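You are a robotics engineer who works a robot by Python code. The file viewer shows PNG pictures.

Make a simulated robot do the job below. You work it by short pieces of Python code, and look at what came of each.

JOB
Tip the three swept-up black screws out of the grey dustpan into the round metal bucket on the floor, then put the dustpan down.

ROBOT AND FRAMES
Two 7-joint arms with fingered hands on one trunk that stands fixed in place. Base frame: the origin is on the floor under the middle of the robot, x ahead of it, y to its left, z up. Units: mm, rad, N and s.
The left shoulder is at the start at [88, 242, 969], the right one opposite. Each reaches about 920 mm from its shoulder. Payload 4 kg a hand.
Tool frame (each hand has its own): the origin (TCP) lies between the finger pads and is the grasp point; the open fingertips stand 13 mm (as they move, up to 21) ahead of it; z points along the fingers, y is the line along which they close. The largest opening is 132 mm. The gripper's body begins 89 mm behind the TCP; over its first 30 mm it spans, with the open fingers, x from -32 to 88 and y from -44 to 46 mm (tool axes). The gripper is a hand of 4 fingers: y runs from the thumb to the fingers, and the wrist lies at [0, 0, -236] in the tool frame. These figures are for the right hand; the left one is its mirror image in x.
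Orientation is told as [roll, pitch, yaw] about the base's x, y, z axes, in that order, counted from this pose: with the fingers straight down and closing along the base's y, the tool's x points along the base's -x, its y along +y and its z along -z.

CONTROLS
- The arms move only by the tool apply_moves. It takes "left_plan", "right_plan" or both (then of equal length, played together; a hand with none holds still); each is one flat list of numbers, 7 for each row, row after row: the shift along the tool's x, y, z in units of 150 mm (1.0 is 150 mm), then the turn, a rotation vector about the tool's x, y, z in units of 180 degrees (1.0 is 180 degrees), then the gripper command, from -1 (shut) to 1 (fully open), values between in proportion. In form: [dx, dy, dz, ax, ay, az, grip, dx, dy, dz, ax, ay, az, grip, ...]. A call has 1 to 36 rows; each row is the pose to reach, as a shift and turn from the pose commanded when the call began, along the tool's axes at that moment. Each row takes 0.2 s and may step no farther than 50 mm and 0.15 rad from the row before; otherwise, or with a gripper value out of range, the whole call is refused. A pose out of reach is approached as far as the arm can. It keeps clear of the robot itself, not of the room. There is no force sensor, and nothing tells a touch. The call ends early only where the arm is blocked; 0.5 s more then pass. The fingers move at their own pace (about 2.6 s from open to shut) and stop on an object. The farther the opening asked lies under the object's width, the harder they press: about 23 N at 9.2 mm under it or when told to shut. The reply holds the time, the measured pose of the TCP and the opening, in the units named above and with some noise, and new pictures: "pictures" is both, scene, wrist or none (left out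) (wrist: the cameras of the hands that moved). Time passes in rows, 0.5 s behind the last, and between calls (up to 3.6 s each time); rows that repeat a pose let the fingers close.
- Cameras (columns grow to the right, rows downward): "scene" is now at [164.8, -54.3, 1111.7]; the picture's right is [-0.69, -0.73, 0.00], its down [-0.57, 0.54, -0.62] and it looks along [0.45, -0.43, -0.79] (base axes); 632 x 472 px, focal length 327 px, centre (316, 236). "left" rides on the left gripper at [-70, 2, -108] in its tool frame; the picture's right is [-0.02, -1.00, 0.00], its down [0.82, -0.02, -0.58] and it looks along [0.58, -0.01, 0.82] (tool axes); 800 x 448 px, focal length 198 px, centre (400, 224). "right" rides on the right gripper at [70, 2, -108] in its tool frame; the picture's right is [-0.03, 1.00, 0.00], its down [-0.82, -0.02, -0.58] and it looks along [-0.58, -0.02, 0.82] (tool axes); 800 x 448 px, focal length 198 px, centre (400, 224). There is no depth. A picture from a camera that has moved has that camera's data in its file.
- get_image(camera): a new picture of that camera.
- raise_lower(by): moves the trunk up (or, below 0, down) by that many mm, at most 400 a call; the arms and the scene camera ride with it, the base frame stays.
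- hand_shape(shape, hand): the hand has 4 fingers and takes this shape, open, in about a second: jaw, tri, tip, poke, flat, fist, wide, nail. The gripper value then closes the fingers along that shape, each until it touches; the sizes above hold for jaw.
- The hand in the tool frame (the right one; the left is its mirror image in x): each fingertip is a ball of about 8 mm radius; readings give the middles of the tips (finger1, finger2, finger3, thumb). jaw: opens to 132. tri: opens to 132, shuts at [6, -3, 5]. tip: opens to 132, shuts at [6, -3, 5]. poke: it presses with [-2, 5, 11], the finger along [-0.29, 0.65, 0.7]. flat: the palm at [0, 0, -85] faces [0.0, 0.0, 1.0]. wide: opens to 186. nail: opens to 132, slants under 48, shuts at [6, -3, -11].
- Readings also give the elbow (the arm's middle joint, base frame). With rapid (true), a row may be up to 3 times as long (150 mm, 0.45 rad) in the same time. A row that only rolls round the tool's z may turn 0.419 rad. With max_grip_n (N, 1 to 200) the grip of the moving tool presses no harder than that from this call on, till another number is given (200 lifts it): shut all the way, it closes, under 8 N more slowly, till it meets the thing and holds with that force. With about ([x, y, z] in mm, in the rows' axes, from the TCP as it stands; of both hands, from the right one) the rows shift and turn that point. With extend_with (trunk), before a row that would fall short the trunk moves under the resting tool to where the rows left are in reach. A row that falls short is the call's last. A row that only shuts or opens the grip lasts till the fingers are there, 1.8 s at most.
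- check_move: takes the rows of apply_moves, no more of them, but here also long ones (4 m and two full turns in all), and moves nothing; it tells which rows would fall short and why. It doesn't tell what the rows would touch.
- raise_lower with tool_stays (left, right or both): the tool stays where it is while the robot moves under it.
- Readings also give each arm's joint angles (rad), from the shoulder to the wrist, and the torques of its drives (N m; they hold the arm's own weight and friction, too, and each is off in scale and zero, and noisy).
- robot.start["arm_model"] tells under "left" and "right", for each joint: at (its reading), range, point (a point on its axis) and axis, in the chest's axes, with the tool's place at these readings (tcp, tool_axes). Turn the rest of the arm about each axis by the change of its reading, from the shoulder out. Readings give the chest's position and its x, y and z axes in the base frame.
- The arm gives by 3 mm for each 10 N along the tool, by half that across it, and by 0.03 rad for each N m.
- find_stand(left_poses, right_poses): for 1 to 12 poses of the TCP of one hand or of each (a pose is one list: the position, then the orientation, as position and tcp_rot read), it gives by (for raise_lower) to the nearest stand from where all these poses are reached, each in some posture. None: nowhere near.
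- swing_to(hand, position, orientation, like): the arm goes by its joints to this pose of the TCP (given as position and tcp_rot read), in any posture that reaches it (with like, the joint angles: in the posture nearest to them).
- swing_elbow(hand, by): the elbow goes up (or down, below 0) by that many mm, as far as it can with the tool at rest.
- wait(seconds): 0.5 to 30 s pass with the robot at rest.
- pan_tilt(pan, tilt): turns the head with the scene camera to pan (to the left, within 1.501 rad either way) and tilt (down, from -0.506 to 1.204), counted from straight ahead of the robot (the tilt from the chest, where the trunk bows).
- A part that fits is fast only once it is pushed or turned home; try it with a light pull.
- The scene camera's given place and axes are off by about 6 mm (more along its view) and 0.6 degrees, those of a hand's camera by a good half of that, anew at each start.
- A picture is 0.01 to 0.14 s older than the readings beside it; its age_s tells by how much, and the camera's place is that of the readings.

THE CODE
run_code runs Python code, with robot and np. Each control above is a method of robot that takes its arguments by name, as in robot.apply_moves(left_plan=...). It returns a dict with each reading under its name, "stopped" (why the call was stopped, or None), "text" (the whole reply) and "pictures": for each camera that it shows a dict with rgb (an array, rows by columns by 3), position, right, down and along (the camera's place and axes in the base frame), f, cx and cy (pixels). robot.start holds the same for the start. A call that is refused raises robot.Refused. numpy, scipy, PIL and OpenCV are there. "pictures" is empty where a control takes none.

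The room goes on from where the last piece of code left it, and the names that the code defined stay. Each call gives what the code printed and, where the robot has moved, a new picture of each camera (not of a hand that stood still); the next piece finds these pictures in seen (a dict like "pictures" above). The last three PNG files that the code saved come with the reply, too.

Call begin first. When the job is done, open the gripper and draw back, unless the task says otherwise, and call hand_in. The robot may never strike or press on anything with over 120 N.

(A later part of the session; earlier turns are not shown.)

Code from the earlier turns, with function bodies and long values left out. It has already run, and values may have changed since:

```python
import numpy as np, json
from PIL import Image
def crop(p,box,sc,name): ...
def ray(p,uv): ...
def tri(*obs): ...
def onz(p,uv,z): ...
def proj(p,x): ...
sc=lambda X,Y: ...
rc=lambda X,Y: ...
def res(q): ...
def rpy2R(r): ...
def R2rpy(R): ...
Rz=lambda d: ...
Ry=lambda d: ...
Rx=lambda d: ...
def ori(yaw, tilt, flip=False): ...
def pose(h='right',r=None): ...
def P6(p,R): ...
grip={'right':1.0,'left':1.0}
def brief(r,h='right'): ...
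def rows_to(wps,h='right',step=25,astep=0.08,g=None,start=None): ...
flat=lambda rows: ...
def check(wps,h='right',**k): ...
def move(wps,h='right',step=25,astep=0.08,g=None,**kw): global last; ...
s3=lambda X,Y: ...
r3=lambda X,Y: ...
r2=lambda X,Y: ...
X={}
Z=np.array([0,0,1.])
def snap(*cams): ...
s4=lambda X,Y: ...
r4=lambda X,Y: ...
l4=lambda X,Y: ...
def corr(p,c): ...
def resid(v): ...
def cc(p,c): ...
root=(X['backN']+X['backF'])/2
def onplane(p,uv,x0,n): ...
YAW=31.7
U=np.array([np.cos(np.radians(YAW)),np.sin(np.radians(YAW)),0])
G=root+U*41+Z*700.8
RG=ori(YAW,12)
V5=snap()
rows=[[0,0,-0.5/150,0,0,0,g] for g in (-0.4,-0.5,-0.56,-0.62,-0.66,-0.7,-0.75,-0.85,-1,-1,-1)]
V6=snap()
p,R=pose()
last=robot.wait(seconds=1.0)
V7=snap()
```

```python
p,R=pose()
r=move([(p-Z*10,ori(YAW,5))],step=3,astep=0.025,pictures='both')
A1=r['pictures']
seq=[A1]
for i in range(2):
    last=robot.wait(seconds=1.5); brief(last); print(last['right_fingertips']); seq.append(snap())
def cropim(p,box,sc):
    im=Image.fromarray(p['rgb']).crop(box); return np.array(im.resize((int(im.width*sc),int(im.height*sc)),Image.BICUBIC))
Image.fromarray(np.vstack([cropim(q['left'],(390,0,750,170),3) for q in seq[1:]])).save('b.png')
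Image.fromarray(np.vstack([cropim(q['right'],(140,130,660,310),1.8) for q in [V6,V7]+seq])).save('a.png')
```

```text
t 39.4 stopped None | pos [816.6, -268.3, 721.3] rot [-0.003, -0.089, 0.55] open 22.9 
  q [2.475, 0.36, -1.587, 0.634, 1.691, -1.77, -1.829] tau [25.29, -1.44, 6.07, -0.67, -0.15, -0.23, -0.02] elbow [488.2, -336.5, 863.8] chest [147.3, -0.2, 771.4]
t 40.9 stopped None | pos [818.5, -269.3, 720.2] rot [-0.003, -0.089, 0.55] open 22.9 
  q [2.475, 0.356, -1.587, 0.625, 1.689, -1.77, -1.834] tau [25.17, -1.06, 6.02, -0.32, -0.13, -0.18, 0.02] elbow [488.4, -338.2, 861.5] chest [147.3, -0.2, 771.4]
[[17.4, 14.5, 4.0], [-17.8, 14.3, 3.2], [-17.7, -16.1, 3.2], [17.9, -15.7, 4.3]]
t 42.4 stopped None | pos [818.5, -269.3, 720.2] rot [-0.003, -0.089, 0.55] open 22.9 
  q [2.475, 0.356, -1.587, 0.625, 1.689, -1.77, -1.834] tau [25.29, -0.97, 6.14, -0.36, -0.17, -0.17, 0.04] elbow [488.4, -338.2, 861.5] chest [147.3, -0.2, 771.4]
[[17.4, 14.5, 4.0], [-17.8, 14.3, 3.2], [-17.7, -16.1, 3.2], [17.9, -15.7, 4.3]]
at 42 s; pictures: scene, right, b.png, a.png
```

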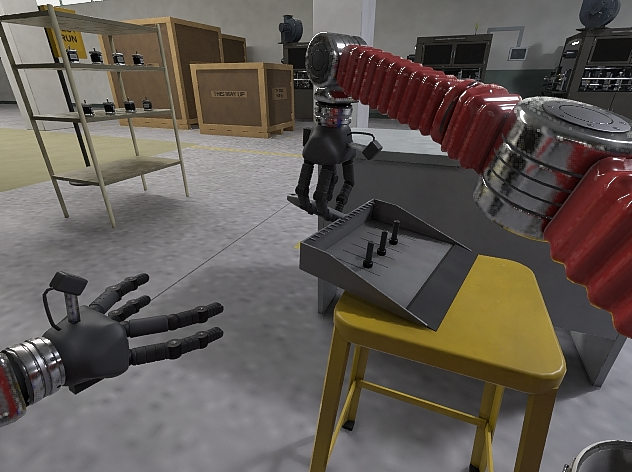

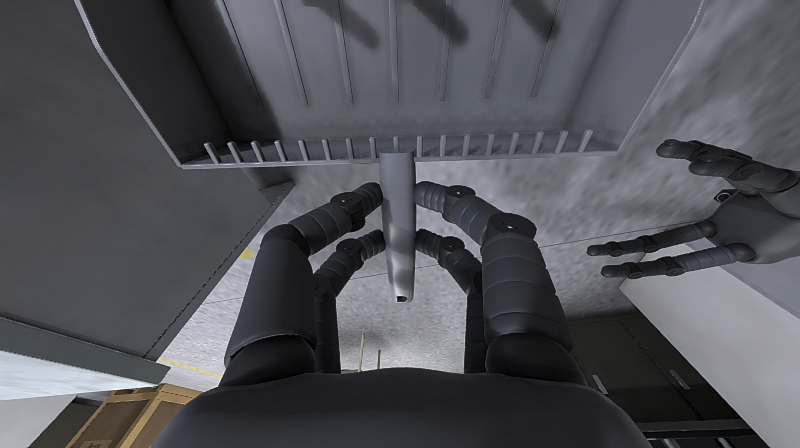

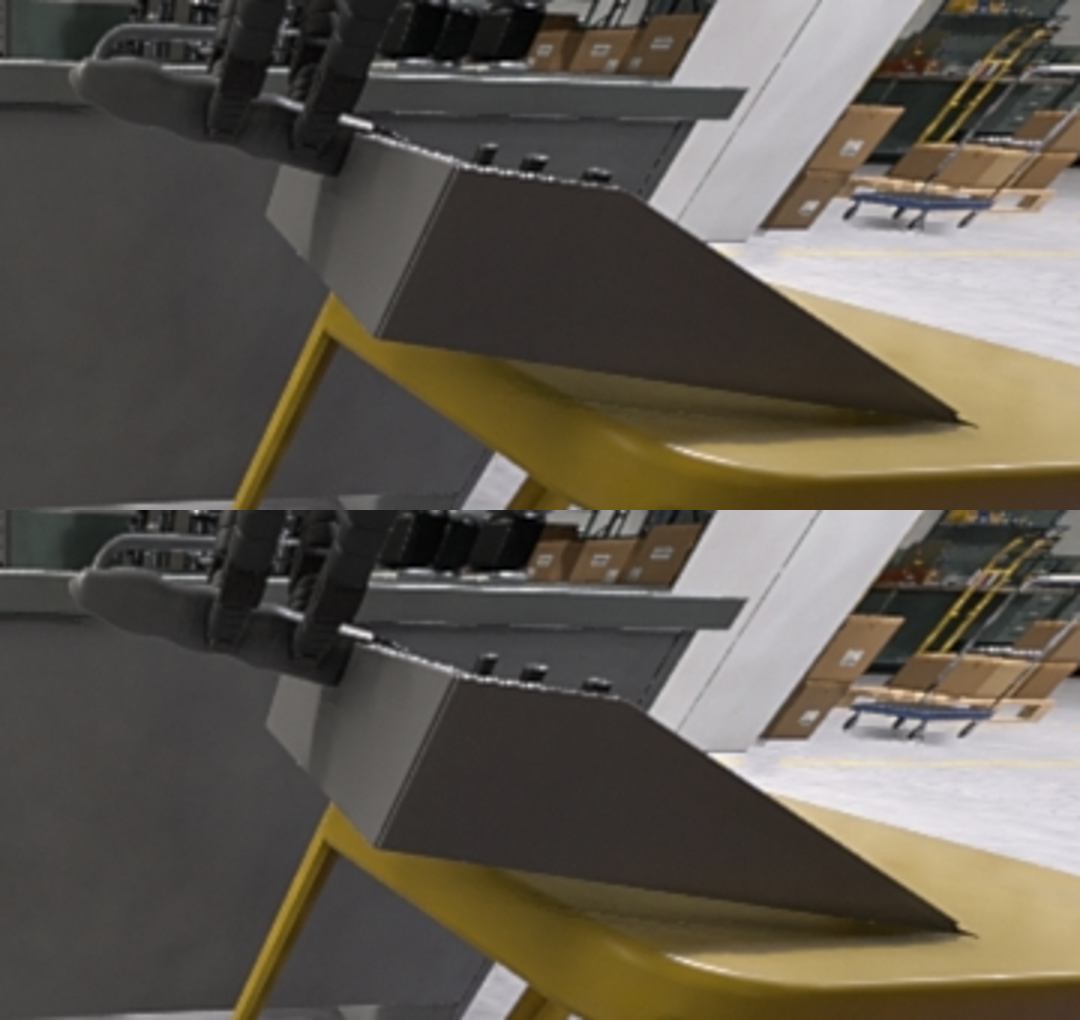

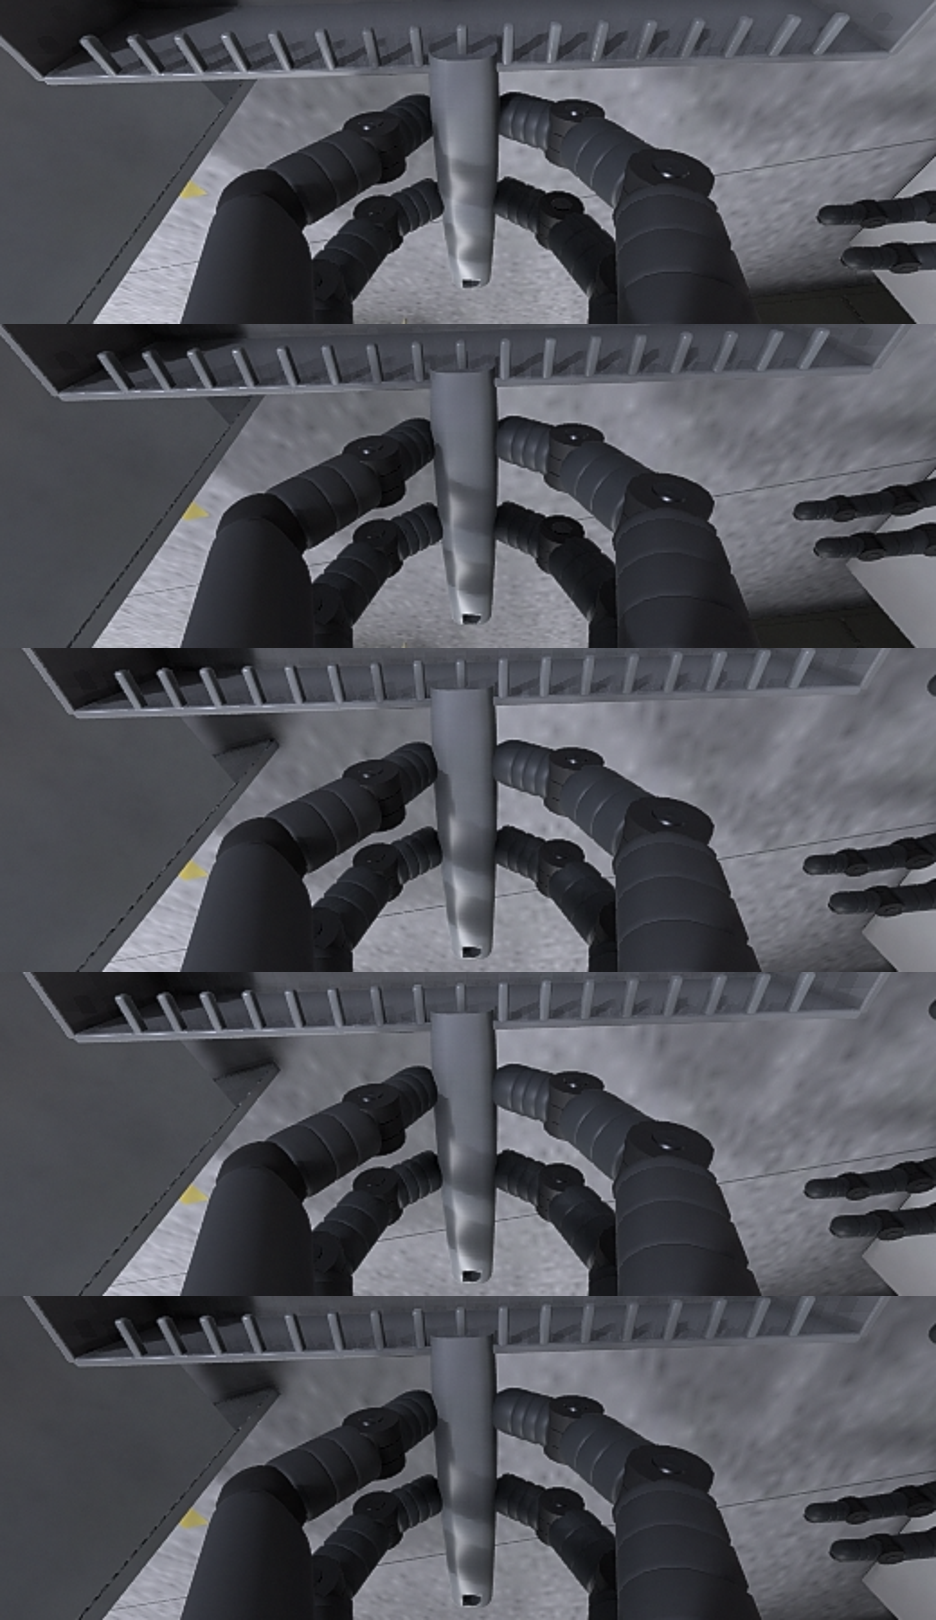

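```python
p,R=pose()
move([(p-Z*14-U*2,ori(YAW,7))],step=2,astep=0.02)
last=robot.wait(seconds=0.5); brief(last)
V8=snap()
Image.fromarray(np.vstack([cropim(q['left'],(390,0,750,170),3.5) for q in (V5,V8)])).save('b.png')
crop(V8['right'],(300,120,500,320),5,'c.png')
print(V5['left']['position'],V8['left']['position'])
```

```text
t 44.4 stopped None | pos [814.1, -270.0, 707.3] rot [-0.001, -0.107, 0.549] open 22.5 
  q [2.454, 0.419, -1.573, 0.744, 1.688, -1.735, -1.778] tau [23.27, -1.12, 6.75, 0.06, -0.07, 0.24, 0.07] elbow [483.9, -357.7, 855.7] chest [147.1, -0.1, 771.4]
t 44.9 stopped None | pos [812.7, -269.6, 708.1] rot [-0.001, -0.107, 0.549] open 22.5 
  q [2.454, 0.419, -1.573, 0.745, 1.688, -1.735, -1.777] tau [23.96, -1.26, 6.68, -0.56, -0.08, 0.29, 0.01] elbow [483.9, -357.7, 855.7] chest [147.1, -0.1, 771.4]
[673.2  74.  738.6] [673.7  74.7 734.1]
at 45 s; pictures: scene, right, b.png, c.png
```

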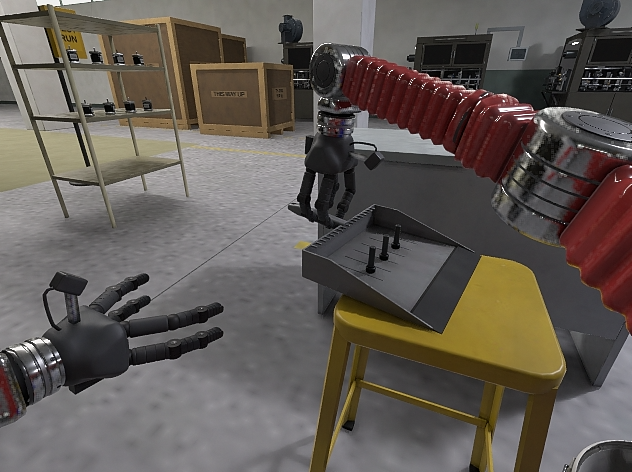

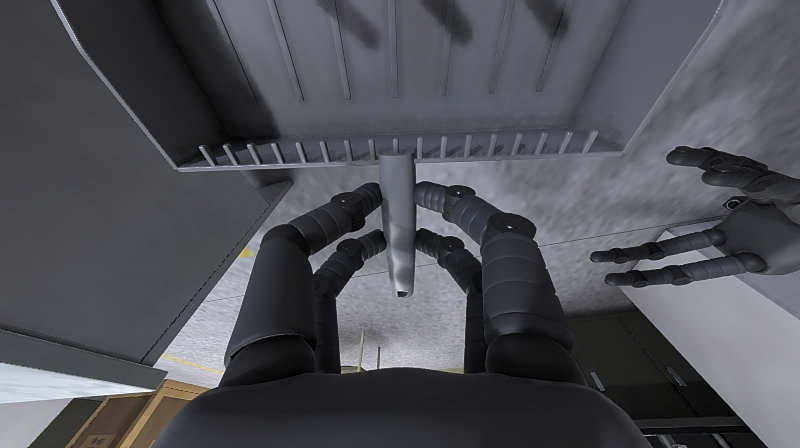

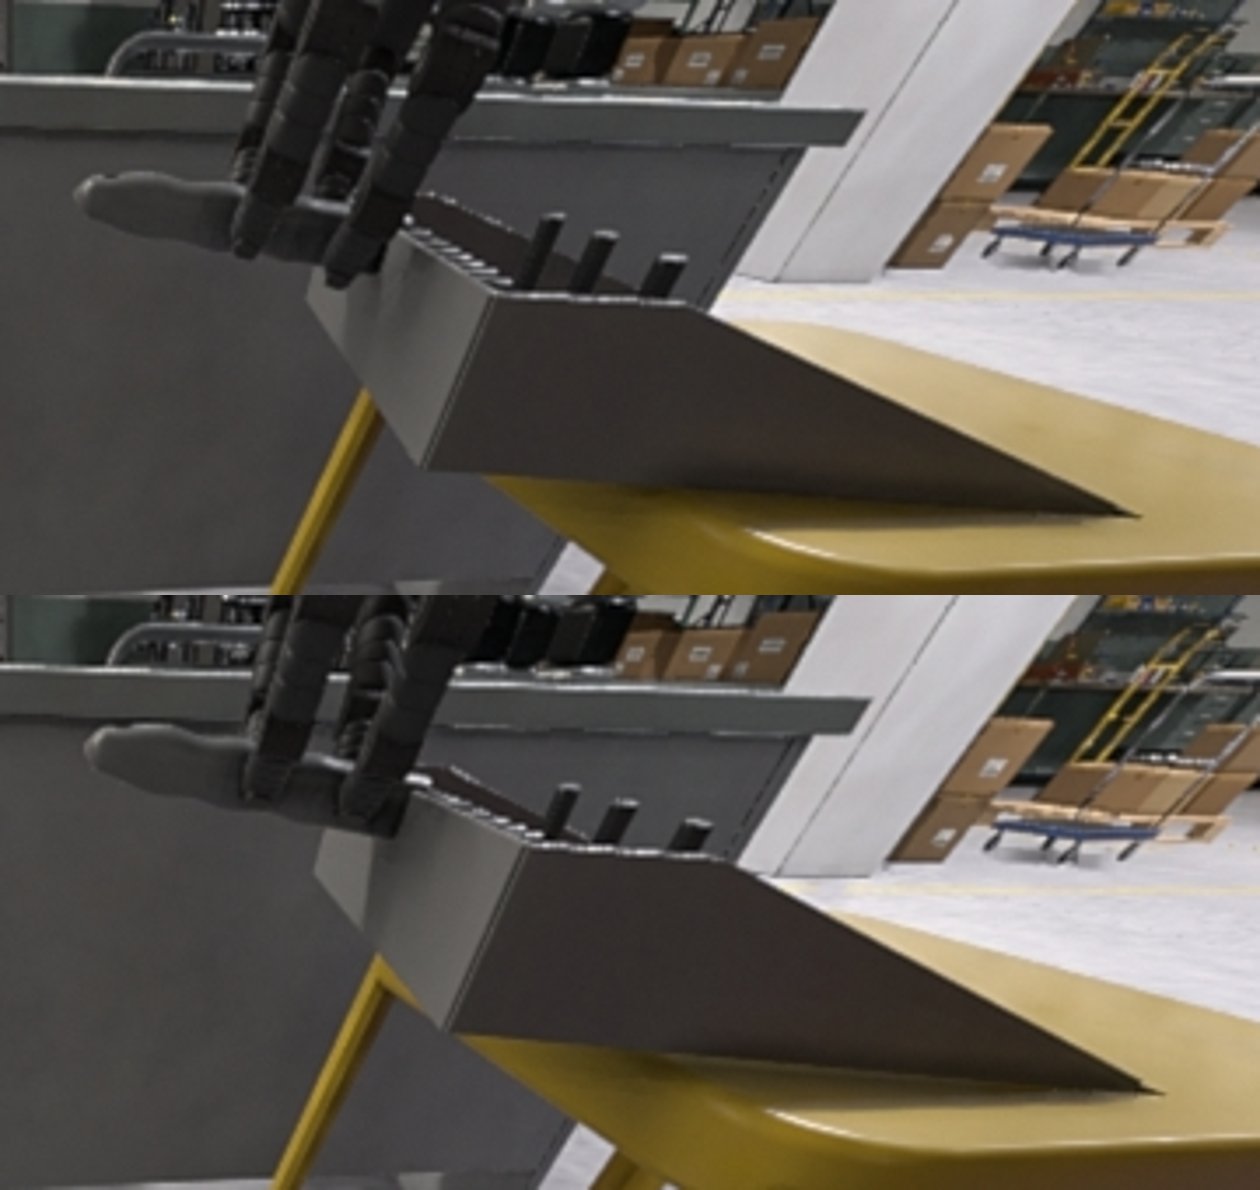

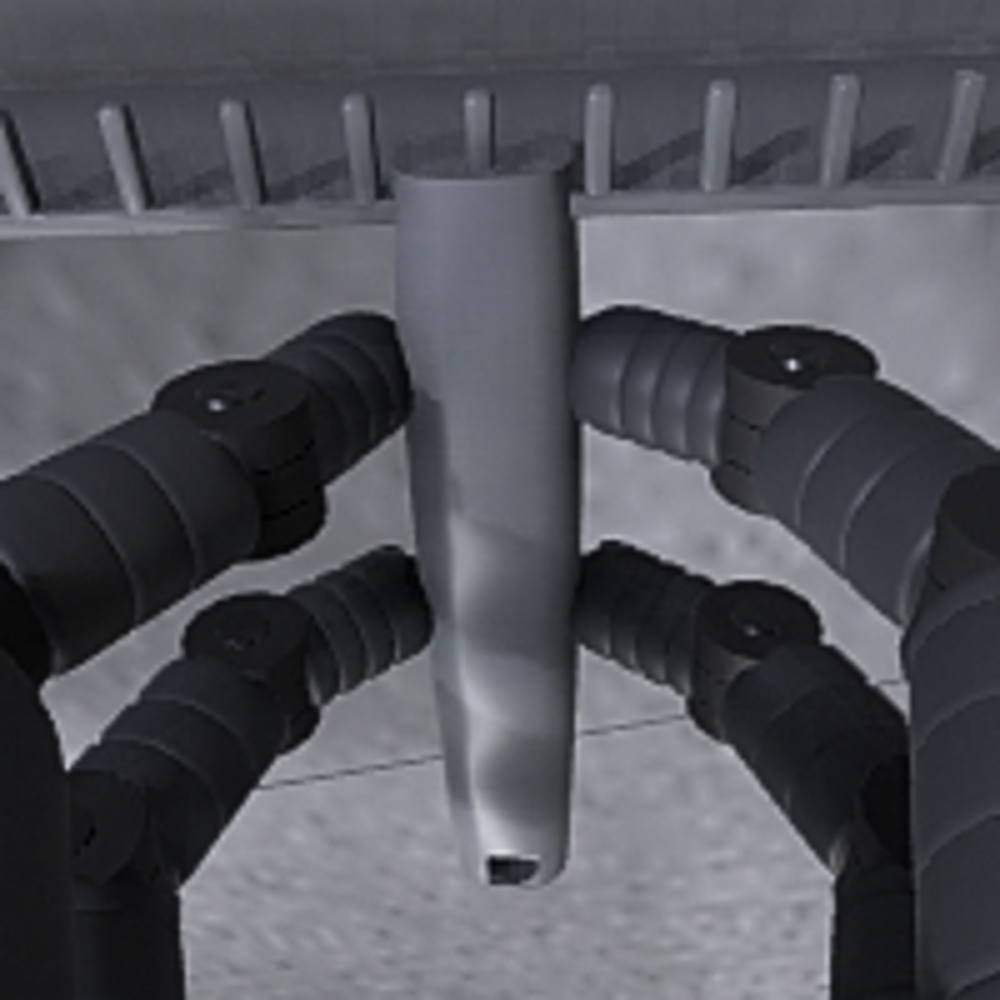

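```python
p,R=pose()
move([(p-Z*3.0,R)],step=1)
rows=[[0,0,0,0,0,0,g] for g in (-0.85,-0.75,-0.7,-0.65,-0.6,-0.5,-0.4,-0.3,-0.25,-0.25)]
last=robot.apply_moves(right_plan=flat(rows)); grip['right']=-0.25; brief(last); print(last['right_fingertips'])
V9=snap()
Image.fromarray(np.vstack([cropim(q['left'],(390,0,750,170),3.5) for q in (V9,)])).save('b.png')
Image.fromarray(cropim(V9['right'],(140,130,660,310),2.5)).save('c.png')
```

```text
t 45.7 stopped None | pos [814.1, -269.7, 704.7] rot [-0.001, -0.105, 0.549] open 22.4 
  q [2.449, 0.422, -1.573, 0.752, 1.686, -1.731, -1.775] tau [23.97, -1.29, 6.78, -0.58, -0.09, 0.3, 0.0] elbow [486.2, -361.8, 854.6] chest [147.2, -0.1, 771.4]
t 49.2 stopped None | pos [815.0, -270.1, 703.7] rot [0.003, -0.122, 0.55] open 49.4 
  q [2.445, 0.438, -1.566, 0.775, 1.688, -1.716, -1.765] tau [22.91, -1.08, 6.61, -0.33, -0.05, 0.18, 0.01] elbow [481.6, -364.6, 851.0] chest [147.0, -0.1, 771.5]
[[17.9, 32.3, 4.7], [-18.0, 31.7, 4.7], [-17.5, -32.2, 5.5], [18.1, -32.5, 5.0]]
at 49 s; pictures: scene, right, b.png, c.png
```

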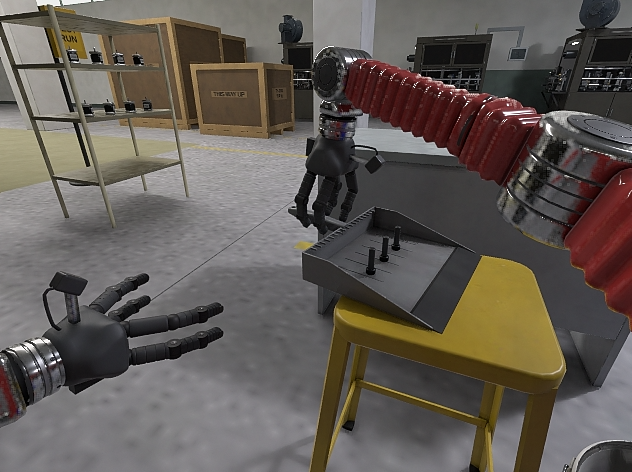

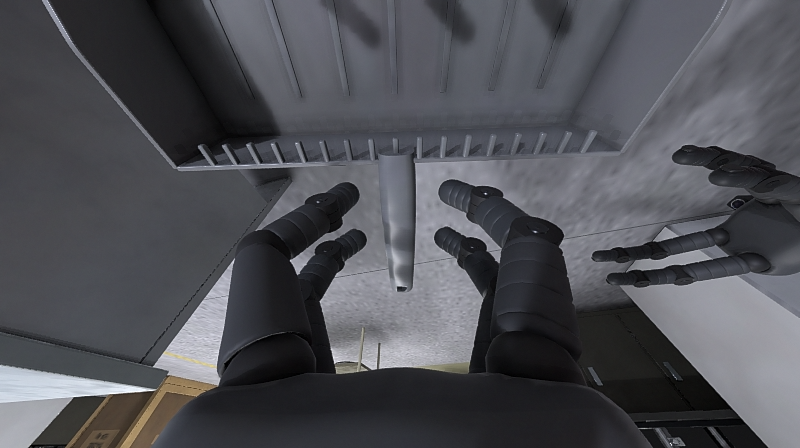

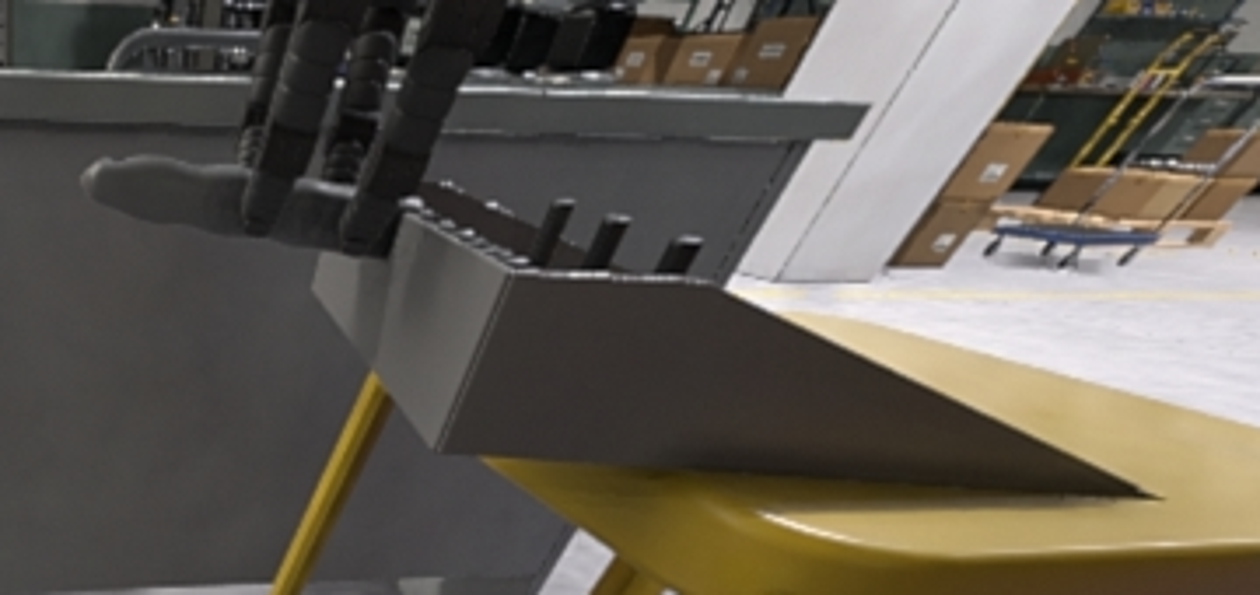

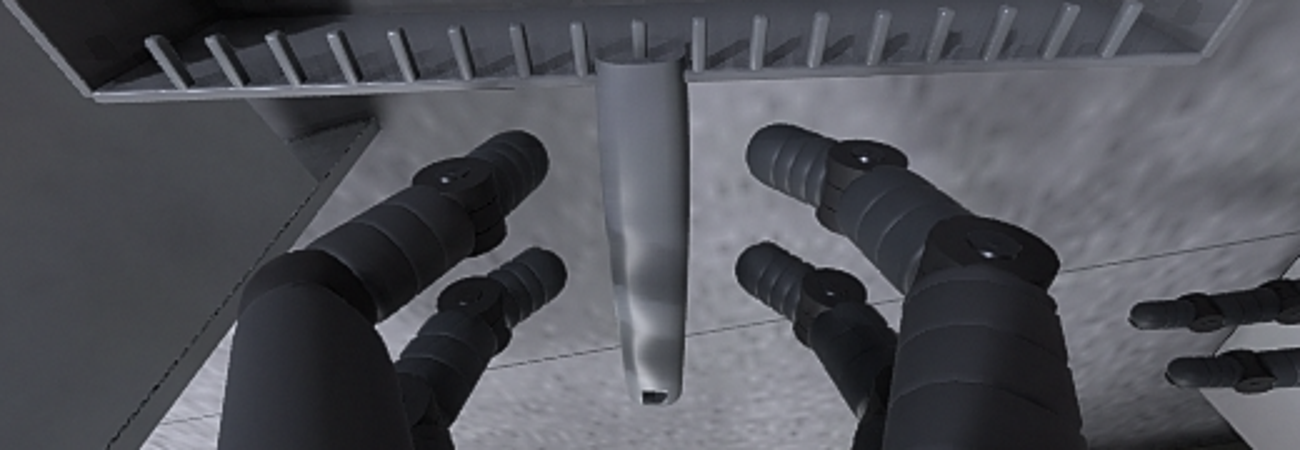

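```python
R9=cc(V9['right'],'right')
a=onz(R9,(176.8,169.2),699.3); b=onz(R9,(620,154),698.3); h=onz(R9,(140+655/2.5,130+397/2.5),709.8)
print(a,b,np.linalg.norm(a-b),h)
root2=(a+b)/2; root2[2]=0; d=b-a; yaw2=np.degrees(np.arctan2(-d[0],d[1])); print(root2,root2-root,yaw2)
U2=Rz(yaw2)@np.array([1,0,0.]); W2=Rz(yaw2)@np.array([0,1,0.]); print('hole',(h-root2)@U2,(h-root2)@W2)
def grasp_pose(th,un,dzn):
    R=ori(yaw2,th); nb=root2+U2*un+Z*(693+0.085*un+dzn)
    p=nb-R@np.array([18,0,4.5]); fb=p+R@np.array([-18,0,4.5]); uf=(fb-root2)@U2
    print('far ball u',round(uf,1),'dz',round(fb[2]-693-0.085*uf,1)); return p,R
G2,RG2=grasp_pose(26,24,-15.5); print(G2)
move([(G2+U2*6+Z*8,RG2)],step=4,astep=0.04)
move([(G2,RG2)],step=3)
V10=snap()
crop(V10['left'],(400,10,540,110),8,'b.png')
Image.fromarray(cropim(V10['right'],(140,130,660,310),2.5)).save('c.png')
```

```text
[ 845.207 -393.574  699.3  ] [ 717.577 -188.351  698.3  ] 241.67483335335706 [ 877.77  -230.594  709.8  ]
[ 781.392 -290.962    0.   ] [ 1.017 -1.527  0.   ] 31.87780579485314
hole 113.7223264071578 0.3653031463132956
far ball u 56.4 dz -2.5
[ 813.836 -270.786  691.475]
t 51.3 stopped None | pos [817.8, -267.4, 700.2] rot [0.002, -0.447, 0.558] open 49.4 
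  q [2.389, 0.716, -1.494, 1.218, 1.67, -1.388, -1.607] tau [20.28, -1.47, 8.91, -0.12, 0.04, 0.6, -0.03] elbow [439.8, -449.9, 827.4] chest [147.0, -0.2, 771.5]
t 52.5 stopped None | pos [815.7, -270.9, 691.4] rot [0.001, -0.459, 0.558] open 49.4 
  q [2.374, 0.742, -1.491, 1.255, 1.662, -1.365, -1.599] tau [20.14, -0.9, 8.85, -0.01, -0.14, 0.6, 0.06] elbow [438.2, -456.9, 821.8] chest [147.0, -0.1, 771.4]
at 52 s; pictures: scene, right, b.png, c.png
```

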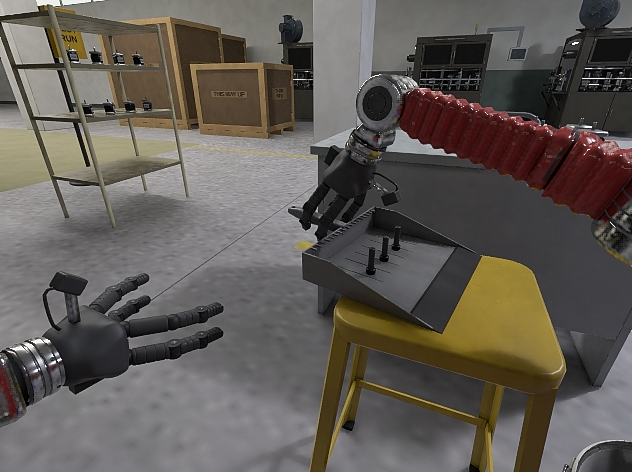

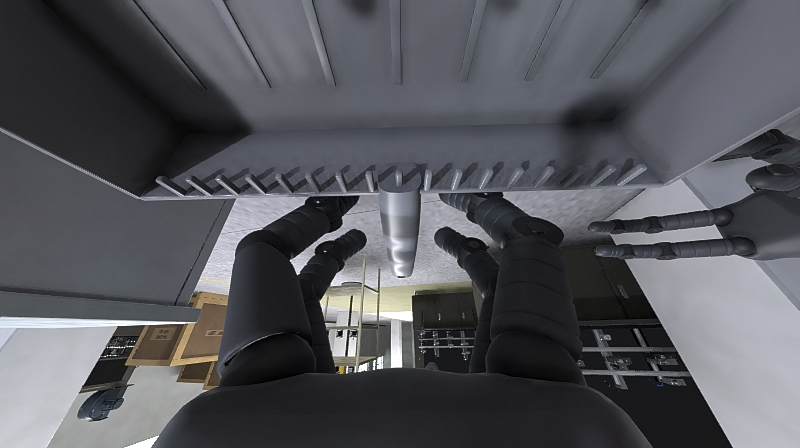

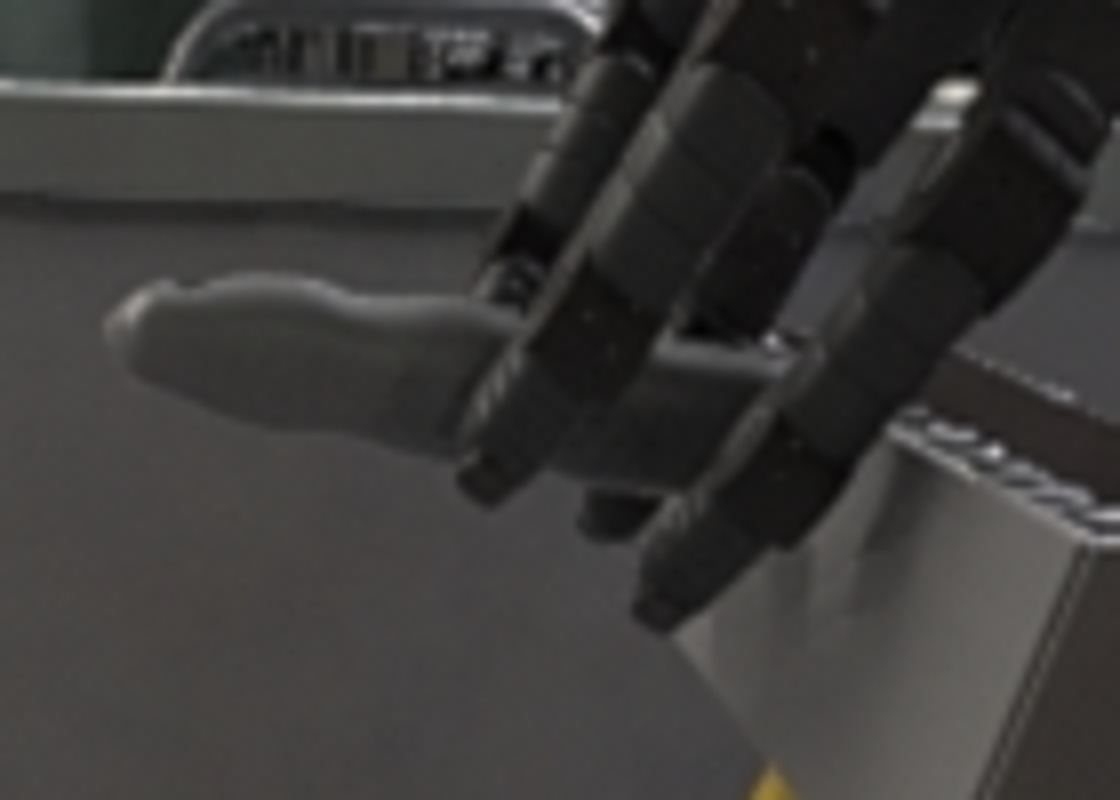

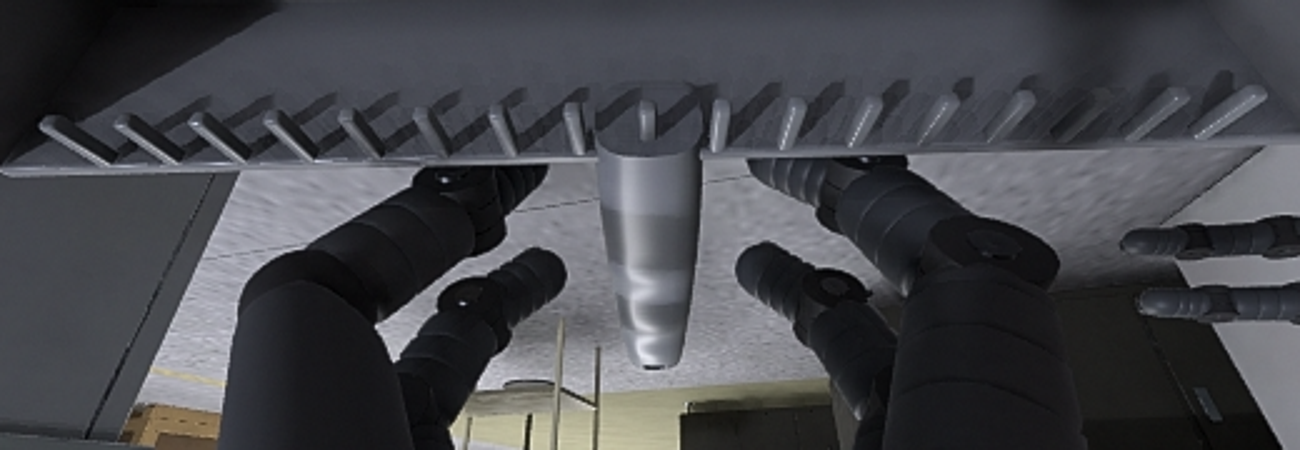

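```python
p,R=pose()
dv=R.T@(-U2*1.5)/150
rows=[list(dv)+[0,0,0,g] for g in (-0.25,-0.4,-0.5,-0.56,-0.62,-0.66,-0.7,-0.75,-0.85,-1,-1,-1)]
last=robot.apply_moves(right_plan=flat(rows)); grip['right']=-1.0; brief(last); print(last['right_fingertips'])
V11=snap(); held1=pose()
p,R=pose()
move([(p+Z*18,R)],step=2)
last=robot.wait(seconds=1.0); brief(last); print(last['right_fingertips'])
V12=snap()
Image.fromarray(np.vstack([cropim(q['left'],(390,0,750,170),3.5) for q in (V11,V12)])).save('b.png')
Image.fromarray(np.vstack([cropim(q['right'],(100,130,700,310),2) for q in (V10,V11,V12)])).save('c.png')
```

```text
t 56.4 stopped None | pos [814.4, -271.6, 691.7] rot [-0.002, -0.471, 0.559] open 20.7 
  q [2.37, 0.756, -1.487, 1.276, 1.658, -1.353, -1.592] tau [22.42, -1.7, 9.67, -0.36, -0.09, 0.42, 0.02] elbow [434.6, -462.8, 818.4] chest [147.2, -0.2, 771.4]
[[17.4, 11.7, 2.7], [-18.6, 16.2, 4.4], [-17.4, -15.9, 3.9], [19.5, -14.4, 3.7]]
t 58.7 stopped None | pos [814.0, -270.2, 708.7] rot [-0.004, -0.464, 0.559] open 19.5 
  q [2.395, 0.738, -1.475, 1.25, 1.663, -1.393, -1.597] tau [22.49, -1.53, 9.9, -0.29, -0.06, 0.42, -0.05] elbow [436.7, -458.7, 828.3] chest [147.2, -0.2, 771.4]
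t 59.7 stopped None | pos [814.3, -271.2, 707.7] rot [-0.004, -0.464, 0.559] open 19.5 
  q [2.395, 0.738, -1.475, 1.25, 1.663, -1.393, -1.599] tau [22.21, -1.42, 9.73, -0.24, -0.04, 0.49, 0.01] elbow [436.7, -458.7, 828.3] chest [147.2, -0.2, 771.4]
[[17.9, 10.8, 2.9], [-17.2, 16.0, 3.1], [-17.4, -15.9, 3.9], [18.8, -12.8, 3.3]]
at 60 s; pictures: scene, right, b.png, c.png
```

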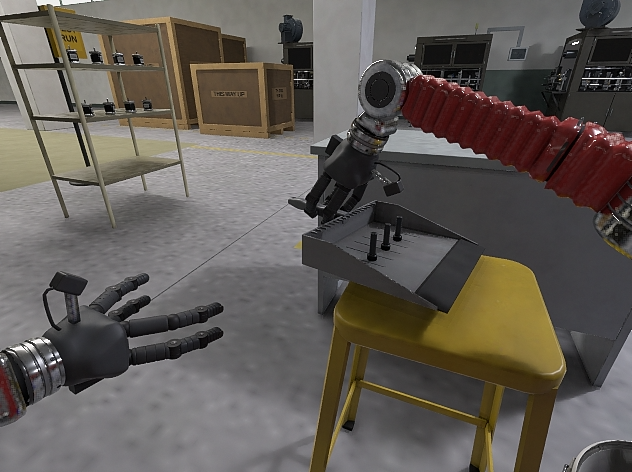

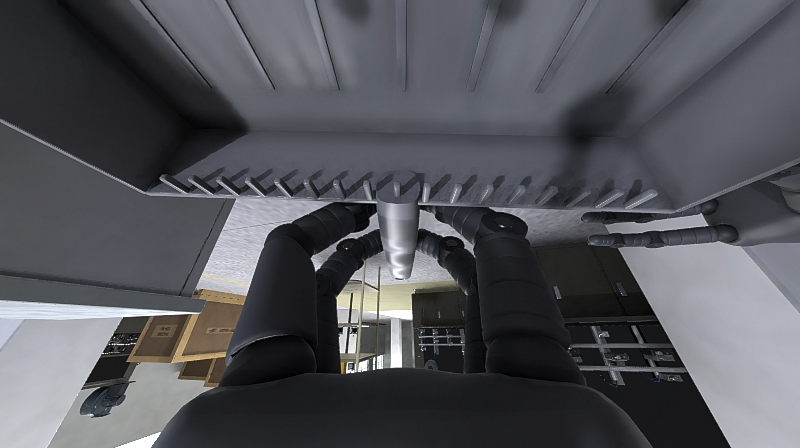

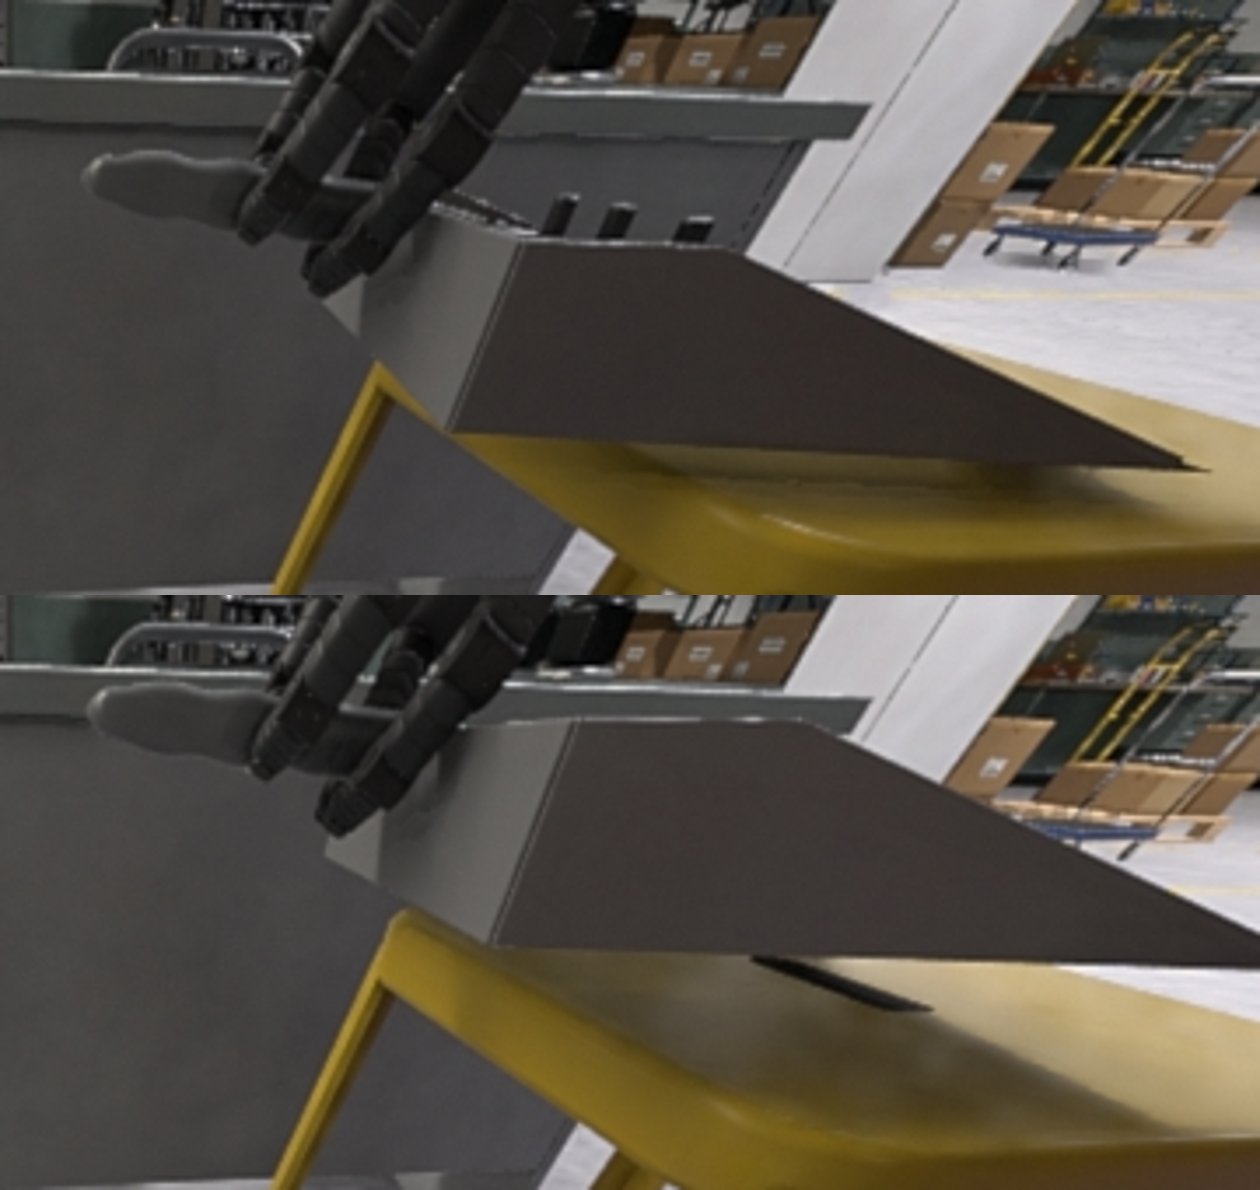

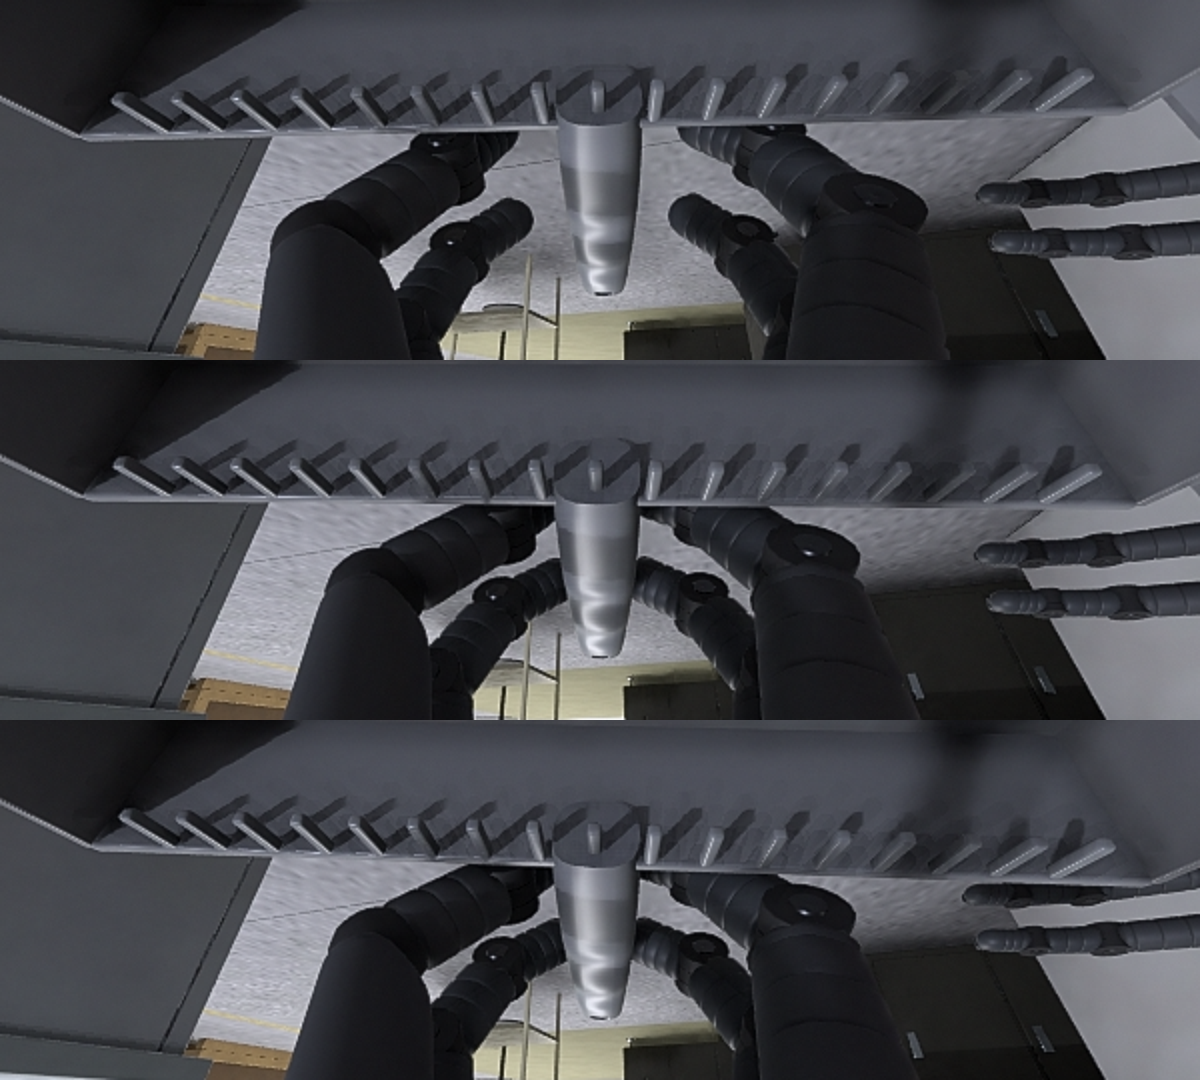

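```python
last=robot.wait(seconds=2.0); brief(last); print(last['right_fingertips'])
V13=snap(); pose13=pose()
crop(V13['scene'],(270,170,510,340),5,'a.png')
Image.fromarray(cropim(V13['left'],(390,0,800,170),3.5)).save('b.png')
Image.fromarray(cropim(V13['right'],(100,100,700,310),2.5)).save('c.png')
Up=Rz(31.76)@np.array([1,0,0.]); Wp=Rz(31.76)@np.array([0,1,0.]); O=root+Z*652.5
M={k:np.array([(X[k]-O)@Up,(X[k]-O)@Wp,(X[k]-O)[2]]) for k in X}; print(M)
```

```text
t 61.7 stopped None | pos [814.3, -271.2, 707.6] rot [-0.004, -0.464, 0.559] open 19.3 
  q [2.395, 0.738, -1.475, 1.25, 1.663, -1.393, -1.599] tau [22.4, -1.6, 9.88, -0.22, -0.06, 0.49, 0.0] elbow [436.7, -458.7, 828.3] chest [147.2, -0.2, 771.4]
[[17.9, 10.8, 2.9], [-17.2, 16.0, 3.1], [-17.4, -15.9, 3.9], [18.8, -12.8, 3.3]]
{'backN': array([  0.   , 120.645,  45.604]), 'backF': array([  -0.   , -120.645,   47.063]), 'hole': array([114.238,  -0.444,  57.28 ]), 'root': array([-4.616,  0.324, 49.47 ]), 't2': array([-80.559,   0.513,  46.362]), 'lipN': array([-213.681,  119.622,    0.187]), 'lipF': array([-213.871, -118.099,    1.653]), 'inF': array([  -2.289, -119.123,    4.043]), 'inN': array([ -0.045, 119.876,   0.802])}
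at 62 s; pictures: scene, a.png, b.png, c.png
```

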